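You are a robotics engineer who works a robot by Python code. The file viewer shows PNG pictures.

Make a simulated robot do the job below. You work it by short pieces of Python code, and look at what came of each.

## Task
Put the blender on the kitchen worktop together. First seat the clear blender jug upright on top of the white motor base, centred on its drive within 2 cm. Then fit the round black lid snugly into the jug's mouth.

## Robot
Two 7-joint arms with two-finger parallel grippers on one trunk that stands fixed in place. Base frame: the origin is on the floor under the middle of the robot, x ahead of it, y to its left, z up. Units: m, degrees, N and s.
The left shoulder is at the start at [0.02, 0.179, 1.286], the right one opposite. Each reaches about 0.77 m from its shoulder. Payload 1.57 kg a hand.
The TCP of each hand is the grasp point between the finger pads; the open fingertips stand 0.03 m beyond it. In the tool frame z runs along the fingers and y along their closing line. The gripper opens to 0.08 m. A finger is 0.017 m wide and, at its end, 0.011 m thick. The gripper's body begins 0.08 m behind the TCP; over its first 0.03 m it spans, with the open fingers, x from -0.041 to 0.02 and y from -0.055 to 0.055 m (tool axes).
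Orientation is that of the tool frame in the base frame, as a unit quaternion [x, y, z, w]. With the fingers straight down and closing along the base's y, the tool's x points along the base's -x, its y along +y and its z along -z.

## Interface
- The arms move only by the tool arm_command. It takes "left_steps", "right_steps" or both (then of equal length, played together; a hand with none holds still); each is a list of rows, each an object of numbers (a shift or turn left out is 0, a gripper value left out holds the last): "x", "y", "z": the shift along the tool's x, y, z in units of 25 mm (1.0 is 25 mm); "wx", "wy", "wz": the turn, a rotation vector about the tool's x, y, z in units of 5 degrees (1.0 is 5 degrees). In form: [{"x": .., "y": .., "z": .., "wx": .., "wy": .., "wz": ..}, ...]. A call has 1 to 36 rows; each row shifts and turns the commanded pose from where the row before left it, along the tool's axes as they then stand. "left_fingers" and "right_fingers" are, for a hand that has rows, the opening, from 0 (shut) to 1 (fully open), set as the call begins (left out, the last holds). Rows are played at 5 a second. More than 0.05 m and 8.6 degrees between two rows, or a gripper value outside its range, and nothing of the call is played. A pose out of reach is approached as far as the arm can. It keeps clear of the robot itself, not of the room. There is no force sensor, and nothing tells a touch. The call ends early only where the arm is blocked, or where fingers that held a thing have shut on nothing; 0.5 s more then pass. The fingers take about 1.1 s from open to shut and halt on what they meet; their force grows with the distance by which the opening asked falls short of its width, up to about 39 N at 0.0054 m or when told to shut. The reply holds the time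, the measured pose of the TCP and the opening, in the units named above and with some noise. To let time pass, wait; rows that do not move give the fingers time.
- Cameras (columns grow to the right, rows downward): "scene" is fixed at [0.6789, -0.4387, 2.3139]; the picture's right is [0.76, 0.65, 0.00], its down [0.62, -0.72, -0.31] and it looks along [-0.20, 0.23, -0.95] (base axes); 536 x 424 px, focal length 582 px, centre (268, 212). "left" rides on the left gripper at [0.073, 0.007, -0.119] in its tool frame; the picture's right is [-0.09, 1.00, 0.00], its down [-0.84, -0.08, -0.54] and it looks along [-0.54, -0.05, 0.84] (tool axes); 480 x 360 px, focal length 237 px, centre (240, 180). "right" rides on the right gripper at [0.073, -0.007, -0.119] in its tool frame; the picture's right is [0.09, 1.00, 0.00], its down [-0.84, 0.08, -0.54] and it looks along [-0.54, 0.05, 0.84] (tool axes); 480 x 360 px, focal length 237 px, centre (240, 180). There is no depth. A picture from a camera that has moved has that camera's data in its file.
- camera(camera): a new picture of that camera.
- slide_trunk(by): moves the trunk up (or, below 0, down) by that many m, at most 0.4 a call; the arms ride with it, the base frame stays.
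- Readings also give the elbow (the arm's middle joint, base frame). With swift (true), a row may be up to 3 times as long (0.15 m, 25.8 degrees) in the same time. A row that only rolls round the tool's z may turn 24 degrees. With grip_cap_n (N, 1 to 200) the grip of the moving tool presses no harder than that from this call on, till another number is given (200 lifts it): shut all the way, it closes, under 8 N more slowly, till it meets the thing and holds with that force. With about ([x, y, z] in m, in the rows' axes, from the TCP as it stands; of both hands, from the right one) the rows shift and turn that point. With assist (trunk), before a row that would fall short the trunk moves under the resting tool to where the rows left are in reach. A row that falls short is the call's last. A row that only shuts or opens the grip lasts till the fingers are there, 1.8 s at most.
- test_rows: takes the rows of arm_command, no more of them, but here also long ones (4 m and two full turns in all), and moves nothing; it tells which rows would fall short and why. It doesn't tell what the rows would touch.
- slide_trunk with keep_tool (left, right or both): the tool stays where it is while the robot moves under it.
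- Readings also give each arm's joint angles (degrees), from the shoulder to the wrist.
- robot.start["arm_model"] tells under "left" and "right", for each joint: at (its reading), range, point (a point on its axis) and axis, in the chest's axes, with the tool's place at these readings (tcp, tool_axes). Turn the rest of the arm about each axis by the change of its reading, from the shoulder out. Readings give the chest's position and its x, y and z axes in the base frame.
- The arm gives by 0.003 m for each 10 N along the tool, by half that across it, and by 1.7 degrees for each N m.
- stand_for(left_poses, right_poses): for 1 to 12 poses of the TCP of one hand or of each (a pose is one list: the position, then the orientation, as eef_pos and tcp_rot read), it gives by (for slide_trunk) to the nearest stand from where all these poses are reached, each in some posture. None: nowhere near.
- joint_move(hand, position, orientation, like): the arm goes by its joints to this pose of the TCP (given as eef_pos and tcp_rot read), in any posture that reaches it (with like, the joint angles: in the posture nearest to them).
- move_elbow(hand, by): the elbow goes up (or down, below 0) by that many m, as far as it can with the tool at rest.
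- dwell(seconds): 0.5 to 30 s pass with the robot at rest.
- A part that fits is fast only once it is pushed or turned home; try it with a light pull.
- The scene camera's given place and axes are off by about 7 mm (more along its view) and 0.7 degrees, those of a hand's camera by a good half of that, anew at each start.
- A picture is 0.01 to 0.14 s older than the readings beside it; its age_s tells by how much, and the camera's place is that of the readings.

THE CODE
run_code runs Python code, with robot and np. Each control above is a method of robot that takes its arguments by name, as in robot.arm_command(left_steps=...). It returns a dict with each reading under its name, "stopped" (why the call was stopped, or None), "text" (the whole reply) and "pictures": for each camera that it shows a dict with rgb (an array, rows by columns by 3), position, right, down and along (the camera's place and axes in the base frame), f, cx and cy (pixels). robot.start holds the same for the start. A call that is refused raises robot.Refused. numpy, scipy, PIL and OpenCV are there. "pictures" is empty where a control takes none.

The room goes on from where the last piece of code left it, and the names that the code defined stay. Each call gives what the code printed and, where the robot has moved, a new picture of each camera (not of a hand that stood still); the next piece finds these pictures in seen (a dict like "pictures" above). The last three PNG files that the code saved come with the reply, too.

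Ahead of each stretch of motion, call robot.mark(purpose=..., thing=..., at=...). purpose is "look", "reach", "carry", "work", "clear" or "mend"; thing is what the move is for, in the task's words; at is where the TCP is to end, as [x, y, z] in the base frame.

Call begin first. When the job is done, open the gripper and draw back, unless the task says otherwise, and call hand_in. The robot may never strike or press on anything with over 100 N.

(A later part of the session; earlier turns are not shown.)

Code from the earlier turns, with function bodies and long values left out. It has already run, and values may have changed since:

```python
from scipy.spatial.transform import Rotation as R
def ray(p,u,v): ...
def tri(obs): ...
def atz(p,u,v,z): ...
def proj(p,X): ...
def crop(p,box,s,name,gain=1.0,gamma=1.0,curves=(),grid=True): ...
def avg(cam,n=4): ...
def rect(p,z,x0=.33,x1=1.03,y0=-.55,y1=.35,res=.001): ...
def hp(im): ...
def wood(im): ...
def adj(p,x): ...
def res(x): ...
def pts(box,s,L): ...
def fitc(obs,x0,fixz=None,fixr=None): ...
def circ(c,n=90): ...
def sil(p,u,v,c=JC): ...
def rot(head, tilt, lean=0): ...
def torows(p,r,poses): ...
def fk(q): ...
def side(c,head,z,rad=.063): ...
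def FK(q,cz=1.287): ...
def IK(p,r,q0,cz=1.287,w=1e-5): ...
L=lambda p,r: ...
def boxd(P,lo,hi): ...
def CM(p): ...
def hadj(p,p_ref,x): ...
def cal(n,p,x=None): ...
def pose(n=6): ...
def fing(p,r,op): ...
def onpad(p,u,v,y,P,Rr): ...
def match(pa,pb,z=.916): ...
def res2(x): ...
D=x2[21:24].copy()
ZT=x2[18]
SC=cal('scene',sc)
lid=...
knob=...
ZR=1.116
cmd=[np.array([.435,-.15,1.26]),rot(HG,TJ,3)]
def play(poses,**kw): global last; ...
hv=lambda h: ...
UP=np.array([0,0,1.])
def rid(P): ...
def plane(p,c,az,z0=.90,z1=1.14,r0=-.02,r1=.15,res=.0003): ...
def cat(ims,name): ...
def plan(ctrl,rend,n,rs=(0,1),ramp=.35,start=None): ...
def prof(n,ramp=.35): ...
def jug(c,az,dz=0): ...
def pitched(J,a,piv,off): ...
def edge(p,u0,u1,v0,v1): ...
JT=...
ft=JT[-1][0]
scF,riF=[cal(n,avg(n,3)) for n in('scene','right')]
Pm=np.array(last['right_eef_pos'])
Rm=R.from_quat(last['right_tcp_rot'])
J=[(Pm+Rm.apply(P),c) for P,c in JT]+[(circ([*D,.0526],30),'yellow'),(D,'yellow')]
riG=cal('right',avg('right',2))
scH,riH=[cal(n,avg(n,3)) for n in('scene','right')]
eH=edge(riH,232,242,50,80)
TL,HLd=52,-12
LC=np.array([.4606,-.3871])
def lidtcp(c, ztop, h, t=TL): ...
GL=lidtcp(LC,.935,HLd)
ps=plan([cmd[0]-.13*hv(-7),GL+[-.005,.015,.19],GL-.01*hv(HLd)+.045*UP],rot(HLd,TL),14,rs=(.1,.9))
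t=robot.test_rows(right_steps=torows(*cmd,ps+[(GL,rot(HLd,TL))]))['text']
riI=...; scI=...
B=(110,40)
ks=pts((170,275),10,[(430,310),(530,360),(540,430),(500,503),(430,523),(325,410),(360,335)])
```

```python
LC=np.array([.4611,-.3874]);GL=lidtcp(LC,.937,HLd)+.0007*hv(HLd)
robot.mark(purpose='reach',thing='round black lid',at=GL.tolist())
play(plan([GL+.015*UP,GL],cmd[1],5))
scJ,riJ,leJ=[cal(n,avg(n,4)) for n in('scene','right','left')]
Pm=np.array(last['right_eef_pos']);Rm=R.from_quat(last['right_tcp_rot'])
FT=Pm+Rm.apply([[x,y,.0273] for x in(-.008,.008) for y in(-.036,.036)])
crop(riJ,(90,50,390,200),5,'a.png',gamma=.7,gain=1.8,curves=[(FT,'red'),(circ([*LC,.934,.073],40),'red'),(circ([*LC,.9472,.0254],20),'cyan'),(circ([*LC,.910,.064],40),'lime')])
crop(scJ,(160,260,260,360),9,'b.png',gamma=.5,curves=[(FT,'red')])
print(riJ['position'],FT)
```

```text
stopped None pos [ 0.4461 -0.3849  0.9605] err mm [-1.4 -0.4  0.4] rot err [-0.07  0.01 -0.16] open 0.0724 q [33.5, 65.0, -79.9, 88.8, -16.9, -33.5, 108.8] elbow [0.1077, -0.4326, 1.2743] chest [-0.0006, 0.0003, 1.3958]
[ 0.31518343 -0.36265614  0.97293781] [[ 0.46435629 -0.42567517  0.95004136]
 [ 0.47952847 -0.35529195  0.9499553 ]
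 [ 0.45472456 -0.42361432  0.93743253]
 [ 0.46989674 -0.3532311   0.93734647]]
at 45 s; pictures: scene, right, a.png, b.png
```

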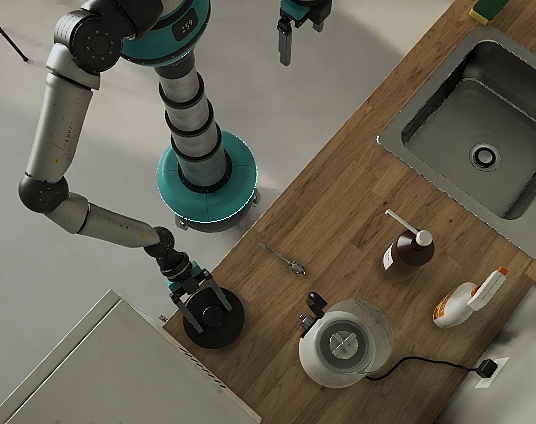

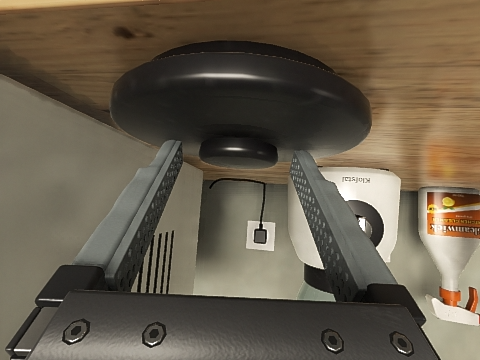

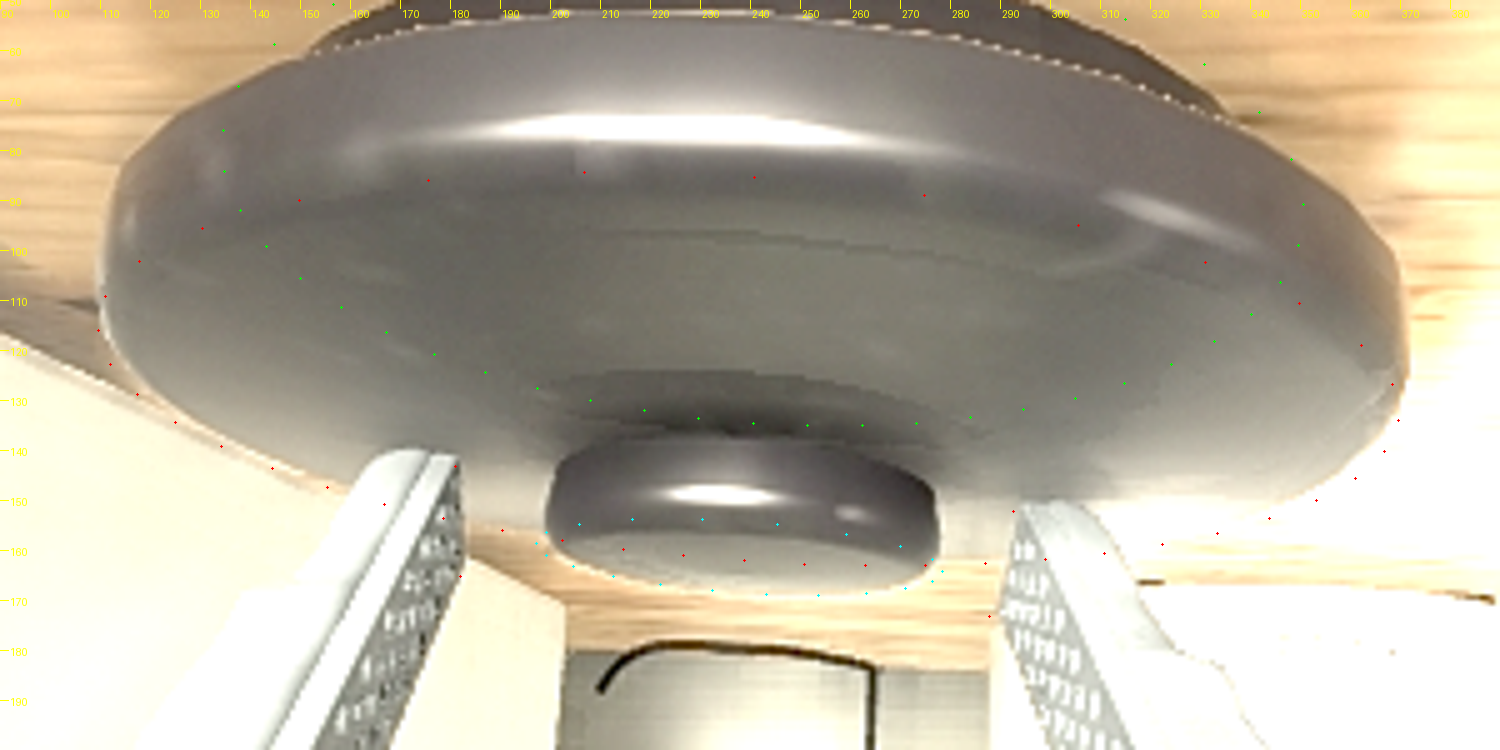

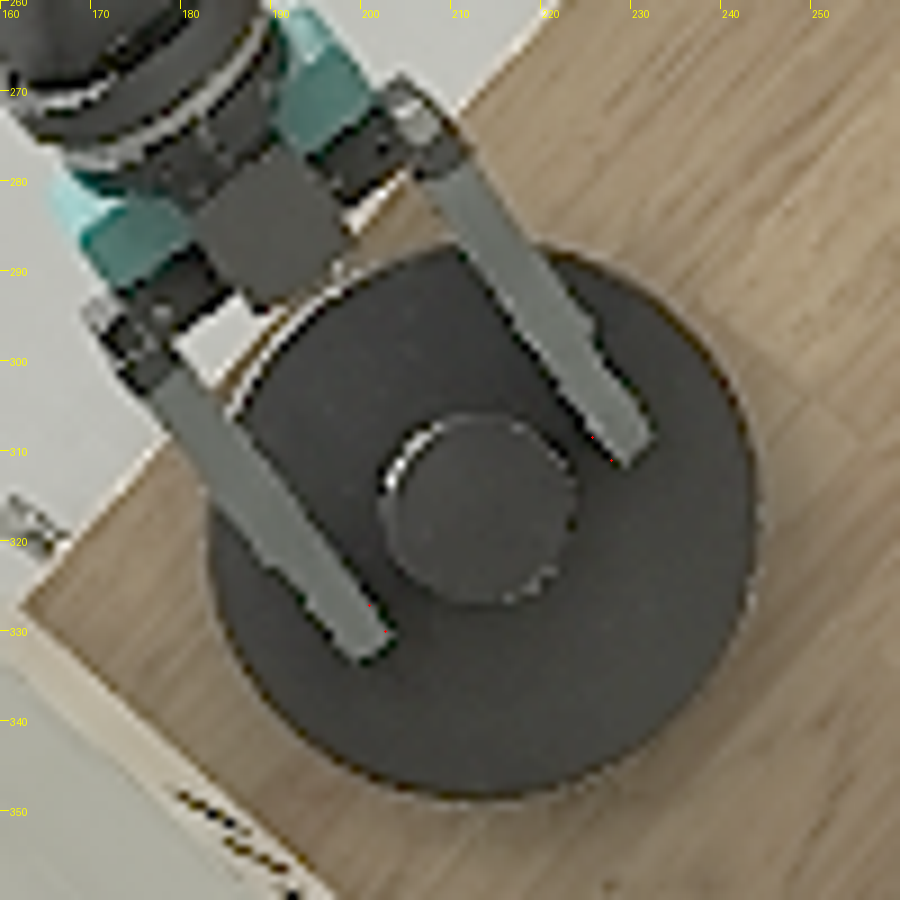

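```python
g=cmd[0]+.001*hv(HLd)+.0008*hv(HLd+90)-.001*UP
play([(g,cmd[1])]*4,right_fingers=0)
scK,riK=[cal(n,avg(n,4)) for n in('scene','right')]
PK=np.array(last['right_eef_pos']);RK=R.from_quat(last['right_tcp_rot'])
def lidm(c,dz=0):return [(circ([*c[:2],.9215+dz,.073],40),'red'),(circ([*c[:2],.9465+dz,.025],20),'cyan'),(circ([*c[:2],.910+dz,.060],40),'lime')]
crop(riK,(90,20,390,200),5,'a.png',gamma=.7,gain=1.5,curves=lidm(LC))
crop(scK,(160,260,260,360),9,'b.png',gamma=.5,curves=lidm(LC))
```

```text
stopped None pos [ 0.4492 -0.3849  0.9606] err mm [ 0.5 -1.   1.5] rot err [-0.02  0.01 -0.01] open 0.0508 q [33.5, 64.7, -79.7, 88.3, -16.9, -33.3, 108.8] elbow [0.107, -0.4304, 1.2728] chest [-0.0008, 0.0005, 1.3958]
at 46 s; pictures: scene, right, a.png, b.png
```

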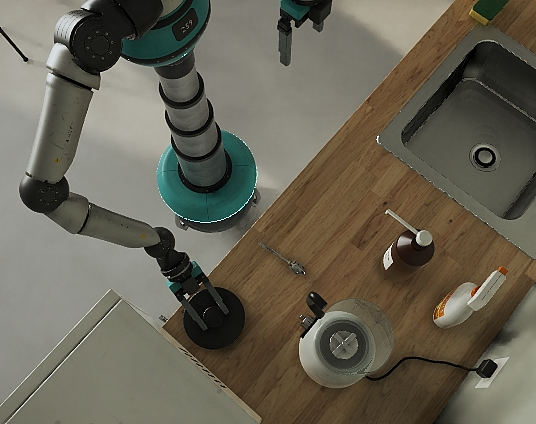

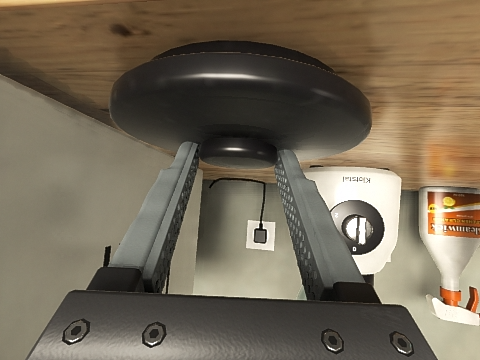

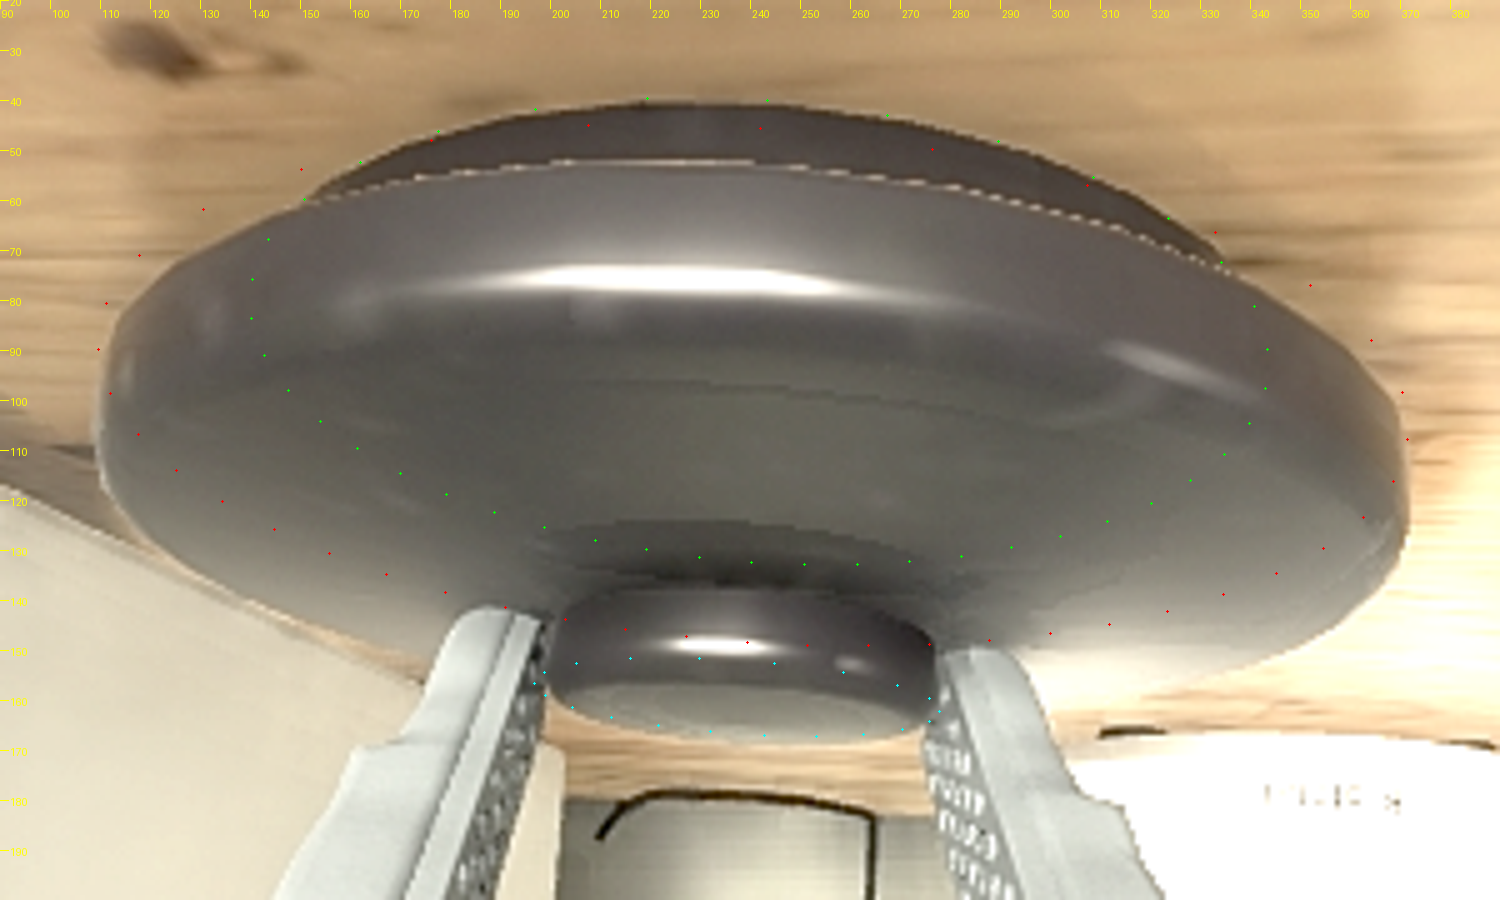

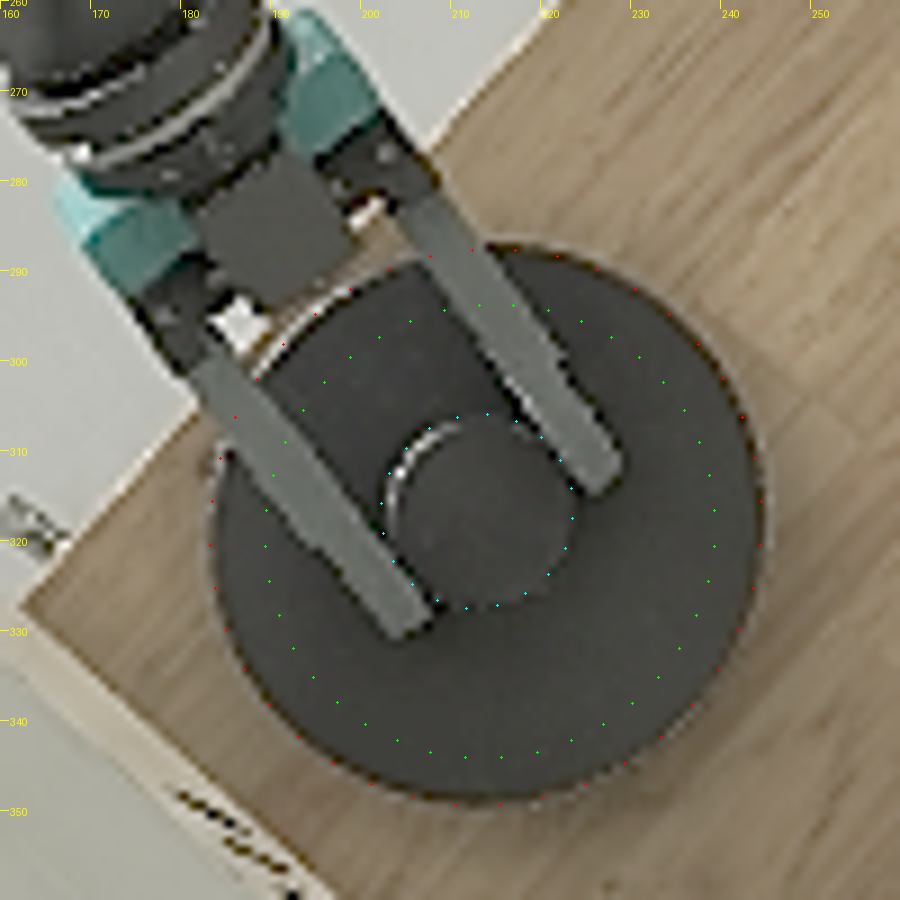

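```python
ZM=ZR+D[2]-ZT
S0=np.r_[.4614,-.3870,ZT];Pk=np.array([.4480,-.3843,.9598]);lt=cmd[1].inv().apply(S0-Pk)
LT=[(cmd[1].inv().apply(P-Pk),c) for P,c in lidm(S0)]
fp=plan([S0+[0,.015,.27],[.46,-.31,1.36],[D[0],D[1],ZM+.015]],rot(-7,TL),22,rs=(.1,.9),start=[cmd[0]+cmd[1].apply(lt),cmd[1]])
ps=[(p-r_.apply(lt),r_) for p,r_ in fp]
A=np.array([[*p,np.linalg.norm((p-D)[:2])] for p,_ in fp]);print(A.round(3))
t=robot.test_rows(right_steps=torows(*cmd,ps+[(ps[-1][0]+[.003,0,-.04],ps[-1][1])]))['text'];print(t)
if 'every row' in t and A[A[:,3]<.2,2].min()>1.26:
    robot.mark(purpose='carry',thing='round black lid',at=(ps[-1][0]-.028*UP).tolist())
    play(ps)
    scL,riL=[cal(n,avg(n,4)) for n in('scene','right')]
    Pm=np.array(last['right_eef_pos']);Rm=R.from_quat(last['right_tcp_rot'])
    J=[(Pm+Rm.apply(P),c) for P,c in LT]+[(circ([*D[:2],ZM,.069],60),'yellow')]
    print(Pm+Rm.apply(lt)-[*D[:2],ZM],edge(riK,226,236,30,47),edge(riL,226,236,30,47))
    crop(riL,(90,0,390,200),5,'a.png',gamma=.7,gain=1.2,curves=J)
    crop(scL,(295,275,415,395),8,'b.png',gamma=.6,curves=J)
```

```text
[[ 0.462 -0.386  0.912  0.294]
 [ 0.462 -0.386  0.92   0.294]
 [ 0.462 -0.385  0.934  0.293]
 [ 0.462 -0.384  0.953  0.293]
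 [ 0.462 -0.382  0.977  0.292]
 [ 0.462 -0.379  1.007  0.291]
 [ 0.463 -0.375  1.042  0.288]
 [ 0.465 -0.369  1.083  0.284]
 [ 0.469 -0.362  1.124  0.278]
 [ 0.475 -0.354  1.165  0.269]
 [ 0.485 -0.344  1.204  0.256]
 [ 0.502 -0.331  1.241  0.236]
 [ 0.527 -0.317  1.271  0.208]
 [ 0.561 -0.303  1.291  0.172]
 [ 0.599 -0.29   1.299  0.132]
 [ 0.633 -0.28   1.299  0.096]
 [ 0.662 -0.273  1.296  0.067]
 [ 0.686 -0.268  1.292  0.042]
 [ 0.704 -0.264  1.288  0.024]
 [ 0.717 -0.262  1.284  0.011]
 [ 0.725 -0.26   1.282  0.003]
 [ 0.727 -0.26   1.281  0.   ]]
every row is in reach
stopped None pos [ 0.7151 -0.259   1.3316] err mm [ 1.5 -0.9  0.4] rot err [-0.01  0.05 -0.03] open 0.0508 q [87.5, 26.7, -64.4, 46.5, 49.2, -58.3, 27.0] elbow [0.2939, -0.2868, 1.3968] chest [-0.0006, 0.0002, 1.3958]
[ 0.00140962 -0.00096632  0.01540694] 40.76 41.03
at 50 s; pictures: scene, right, a.png, b.png
```

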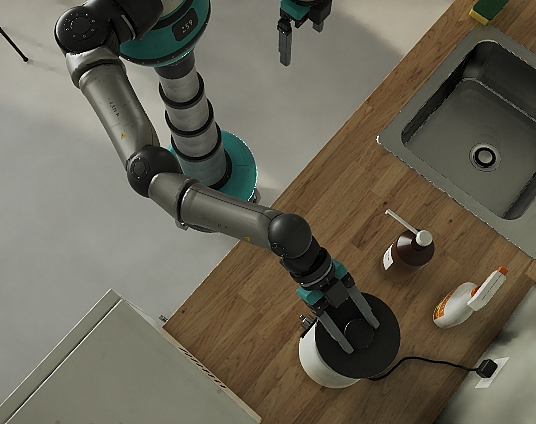

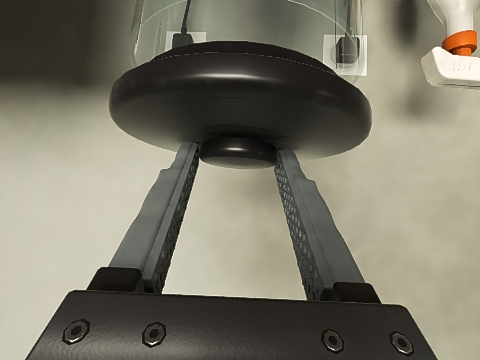

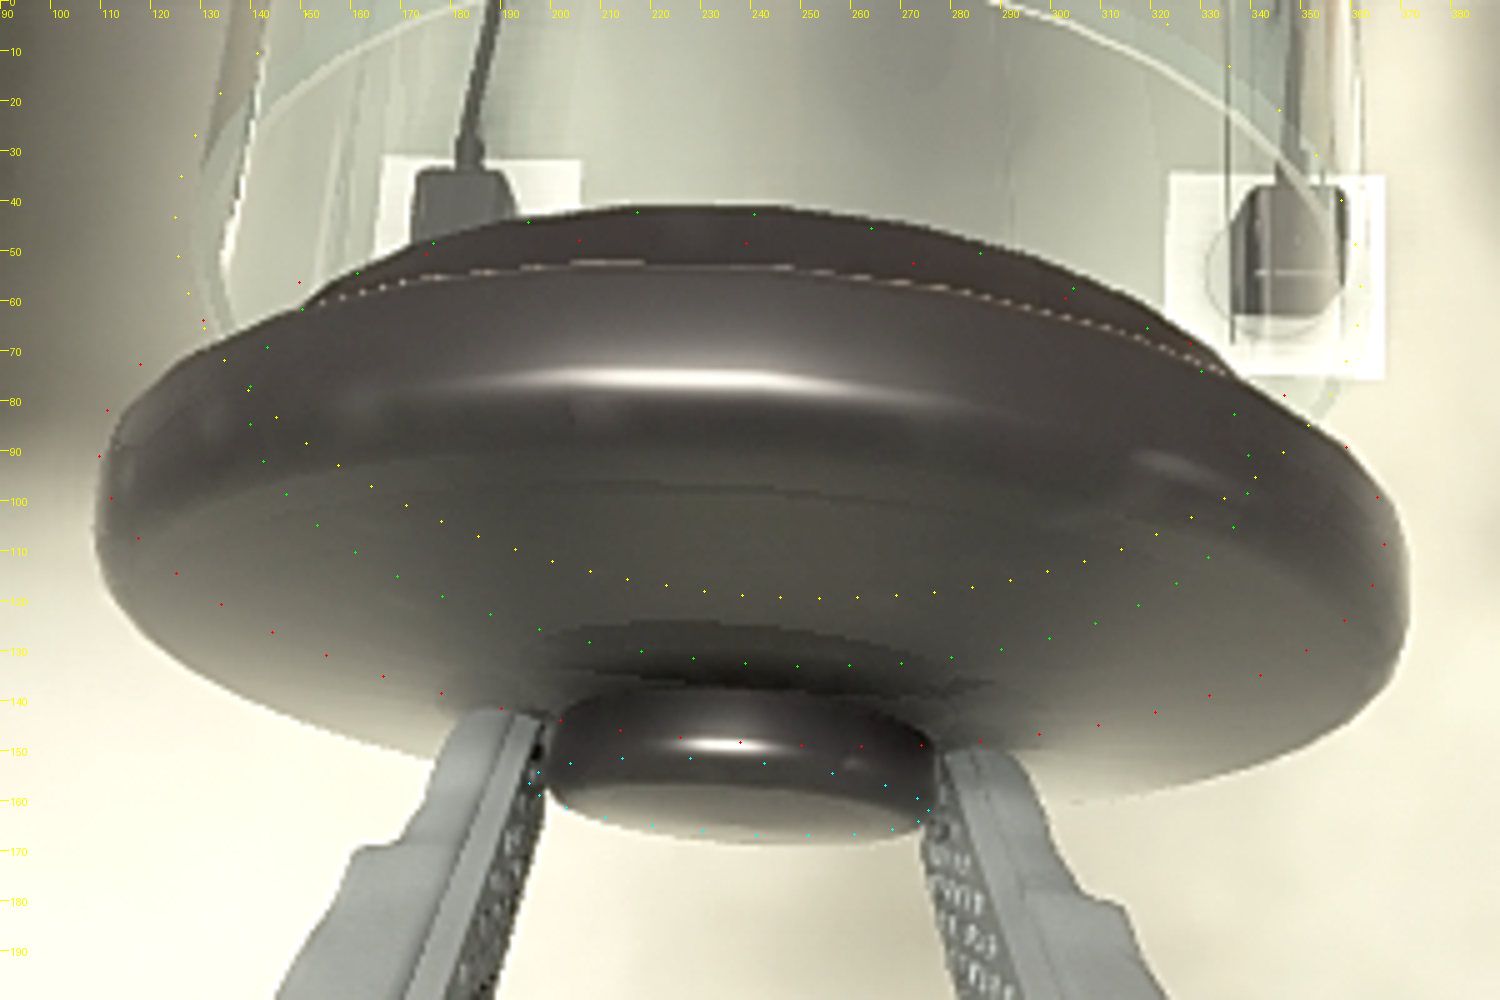

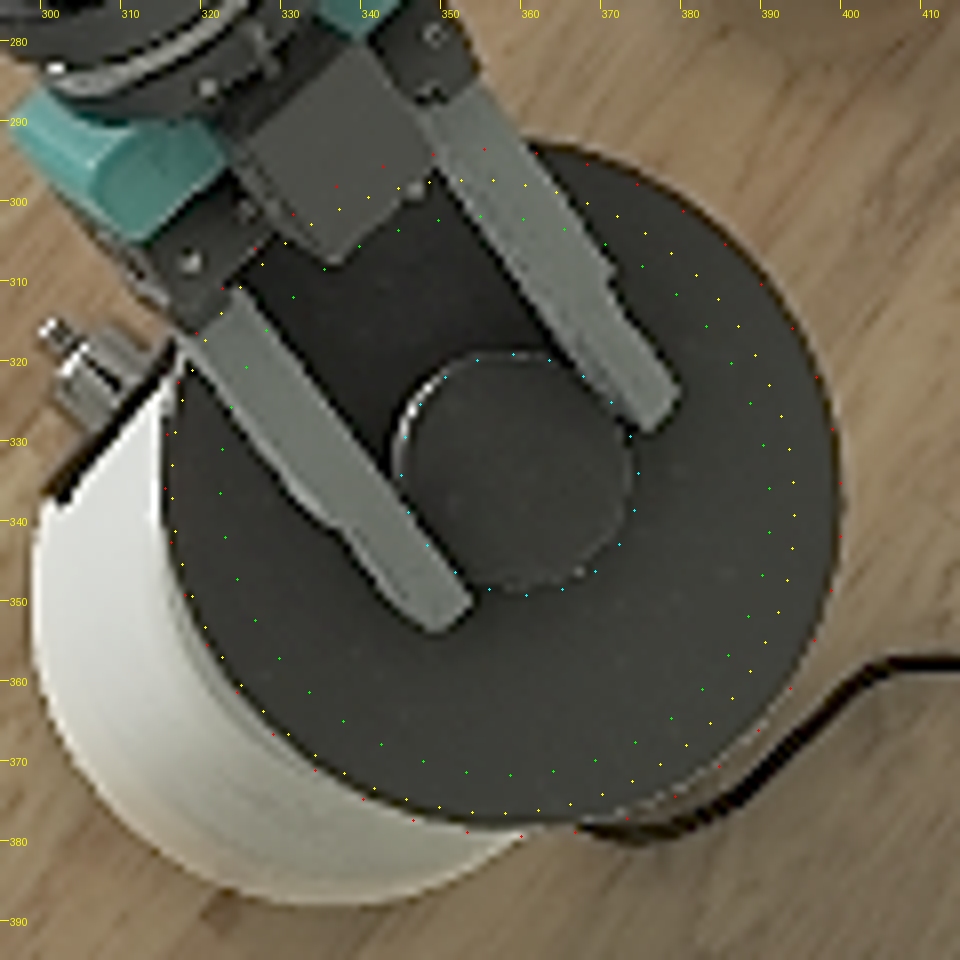

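```python
H0=cmd[0].copy()
play(plan([H0+[0,0,-.030]],cmd[1],7))
def state(tag):
    Pm=np.array(last['right_eef_pos']);Rm=R.from_quat(last['right_tcp_rot']);p=cal('right',avg('right',3));s_=cal('scene',avg('scene',3))
    print(tag,'lid bottom rel. rim',((Pm+Rm.apply(lt)-[*D[:2],ZM])*1000).round(1),'knob edge',edge(p,240,250,160,180))
    return p,s_
riM,scM=state('down')
crop(riM,(90,0,390,200),5,'a.png',gamma=.7,gain=1.2,curves=[(circ([*D[:2],ZM,.068],60),'yellow')])
crop(scM,(295,275,415,395),8,'b.png',gamma=.6,curves=lidm(D,ZM-.923))
```

```text
stopped None pos [ 0.7124 -0.2593  1.3033] err mm [-1.2 -1.2  2.1] rot err [-0.12 -0.04 -0.07] open 0.0508 q [85.0, 28.4, -67.3, 49.2, 49.1, -55.4, 30.2] elbow [0.2883, -0.2954, 1.3843] chest [-0.0, 0.0001, 1.3955]
down lid bottom rel. rim [ -1.2  -1.4 -12.9] knob edge 168.96
at 52 s; pictures: scene, right, a.png, b.png
```

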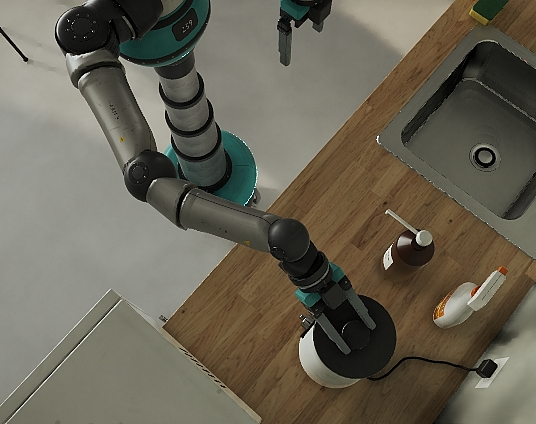

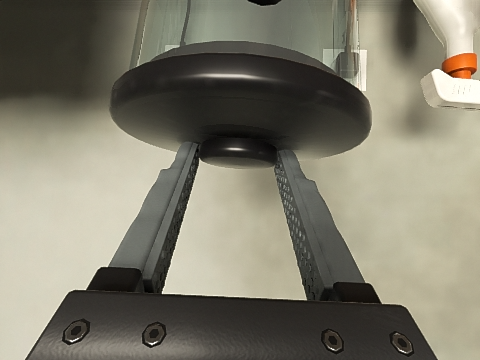

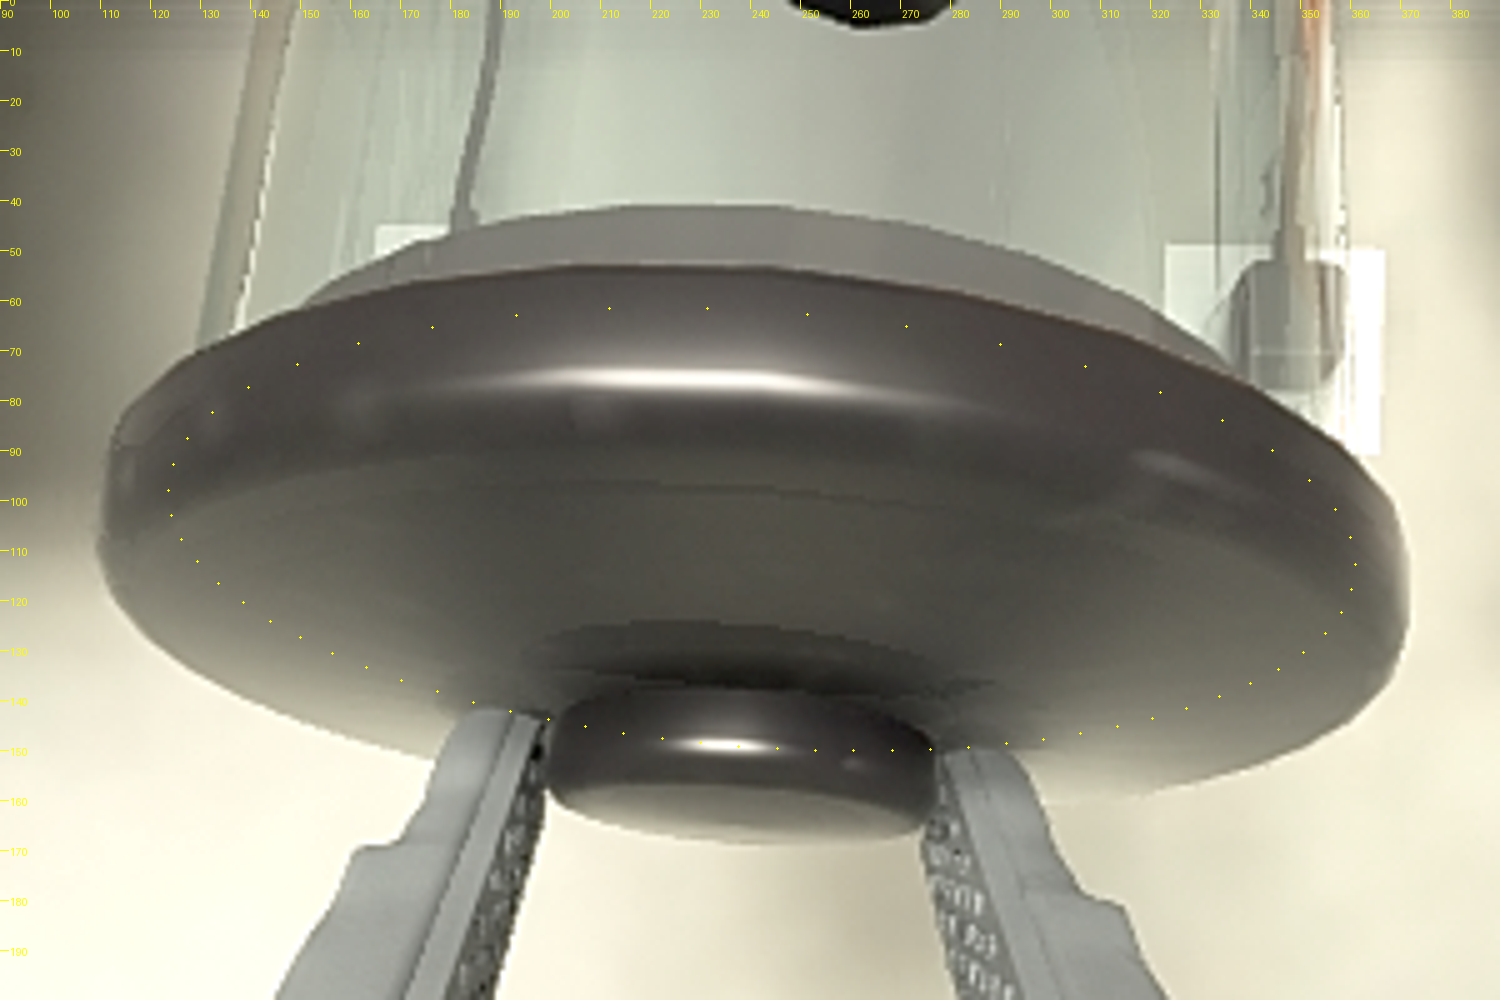

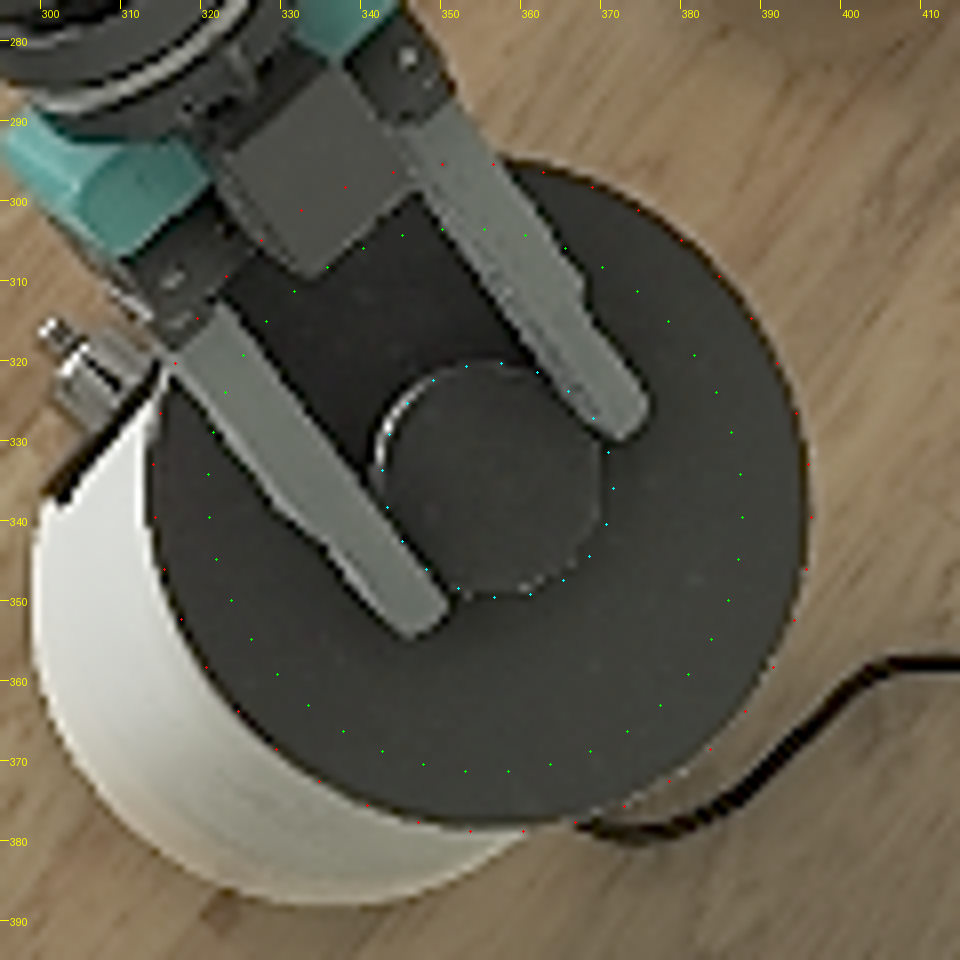

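```python
robot.mark(purpose='work',thing='round black lid',at=(H0+[0,0,-.029]).tolist())
pr=H0+[0,0,-.035]+.002*hv(-7)
play(plan([pr],cmd[1],3)+[(pr,cmd[1])])
riN,scN=state('press')
for p in(riM,riN):print('handle edge',edge(p,260,268,0,20),'plug',edge(p,226,236,30,47))
cat([crop(p,(200,0,380,180),5,'a.png',gamma=.7,gain=1.2) for p in(riM,riN)],'a.png')
crop(scN,(295,275,415,395),8,'b.png',gamma=.6,curves=lidm(D,ZM-.923))
```

```text
stopped None pos [ 0.7128 -0.2593  1.3032] err mm [-2.8 -1.   7. ] rot err [-0.07 -0.05  0.08] open 0.0508 q [85.0, 28.0, -67.2, 48.3, 49.2, -55.1, 29.7] elbow [0.2881, -0.2939, 1.3803] chest [-0.0019, -0.0003, 1.3955]
press lid bottom rel. rim [ -0.8  -1.3 -13. ] knob edge 169.0
handle edge 5.79 plug 41.04
handle edge 4.82 plug 40.91
at 53 s; pictures: scene, a.png, b.png
```

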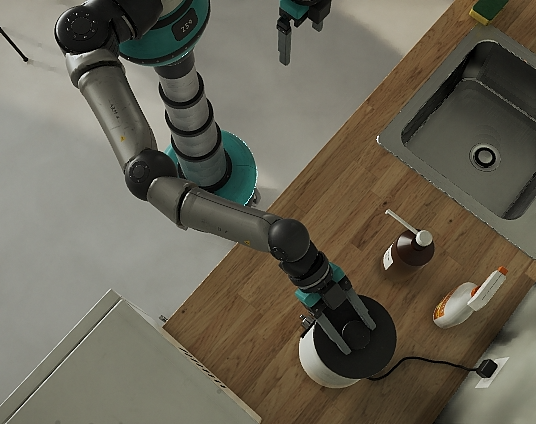

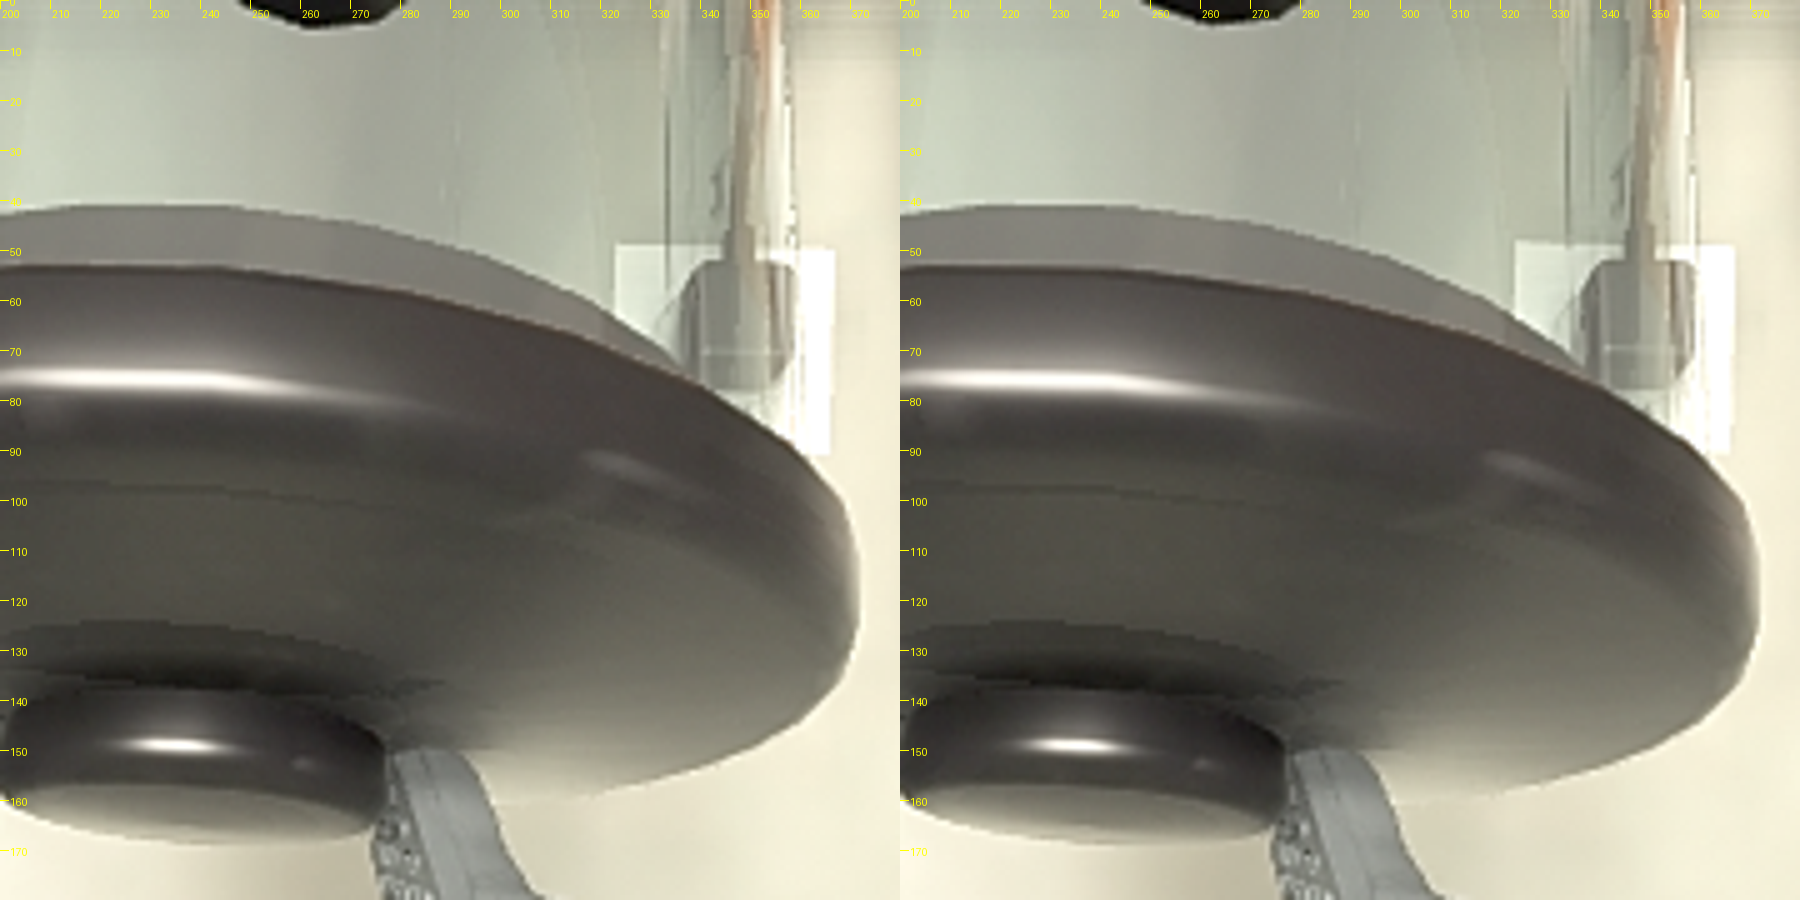

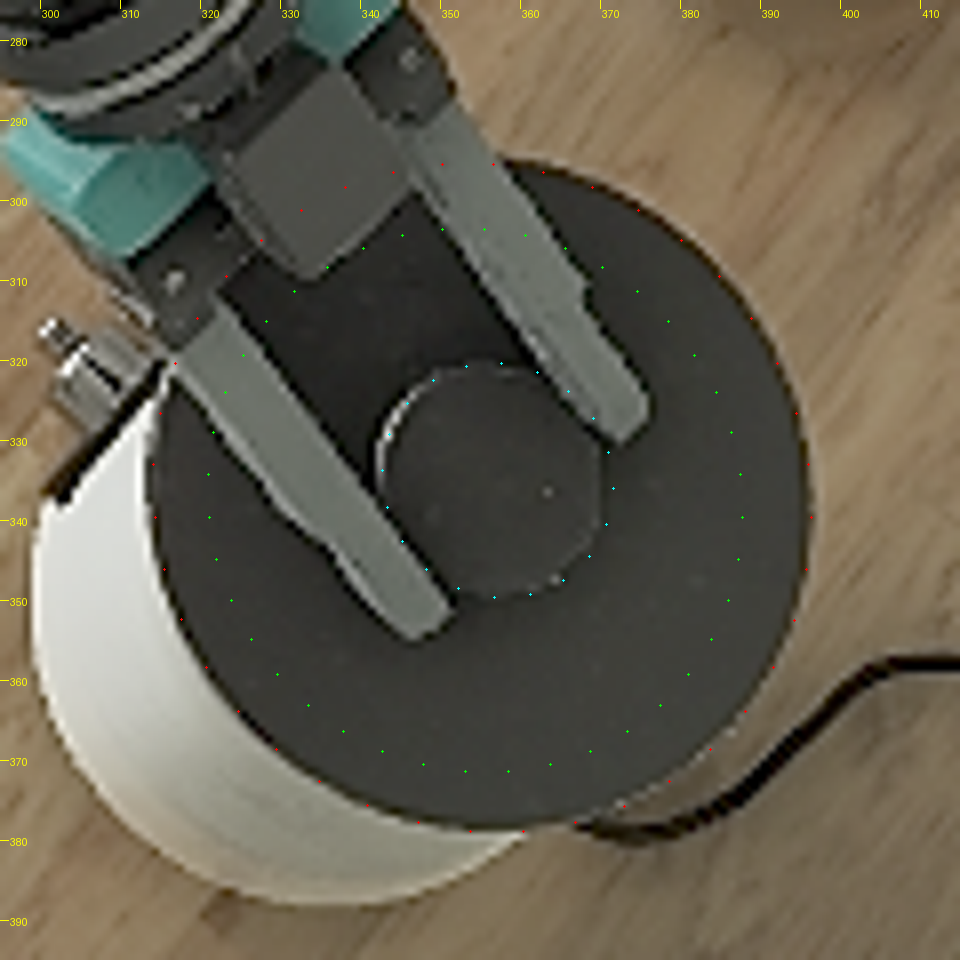

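```python
robot.mark(purpose='work',thing='round black lid',at=(H0+[0,0,-.025]).tolist())
play(plan([H0+[0,0,-.025]],cmd[1],3))
riO,scO=state('pull')
for p in(riM,riN,riO):print('handle edge',edge(p,260,268,0,20),'plug',edge(p,226,236,30,47),p['position'])
cat([crop(p,(200,0,380,180),5,'a.png',gamma=.7,gain=1.2) for p in(riN,riO)],'a.png')
crop(scO,(295,275,415,395),8,'b.png',gamma=.6,curves=lidm(D,ZM-.923))
leO=cal('left',avg('left',4))
cat([crop(p,(130,200,190,260),12,'c.png') for p in(leJ,leO)],'c.png')
```

```text
stopped None pos [ 0.7131 -0.2588  1.3066] err mm [-0.5 -0.7  0.4] rot err [-0.01  0.21 -0.02] open 0.0508 q [85.3, 28.1, -67.0, 48.6, 49.3, -55.8, 29.7] elbow [0.2908, -0.2944, 1.3832] chest [0.0009, -0.0003, 1.395]
pull lid bottom rel. rim [-0.7 -0.8 -9.6] knob edge 169.0
handle edge 5.79 plug 41.04 [ 0.58047623 -0.2485031   1.31584782]
handle edge 4.82 plug 40.91 [ 0.58087923 -0.24840212  1.31565535]
handle edge 12.03 plug 40.91 [ 0.58047045 -0.24861434  1.31932726]
at 54 s; pictures: scene, right, a.png, b.png, c.png
```

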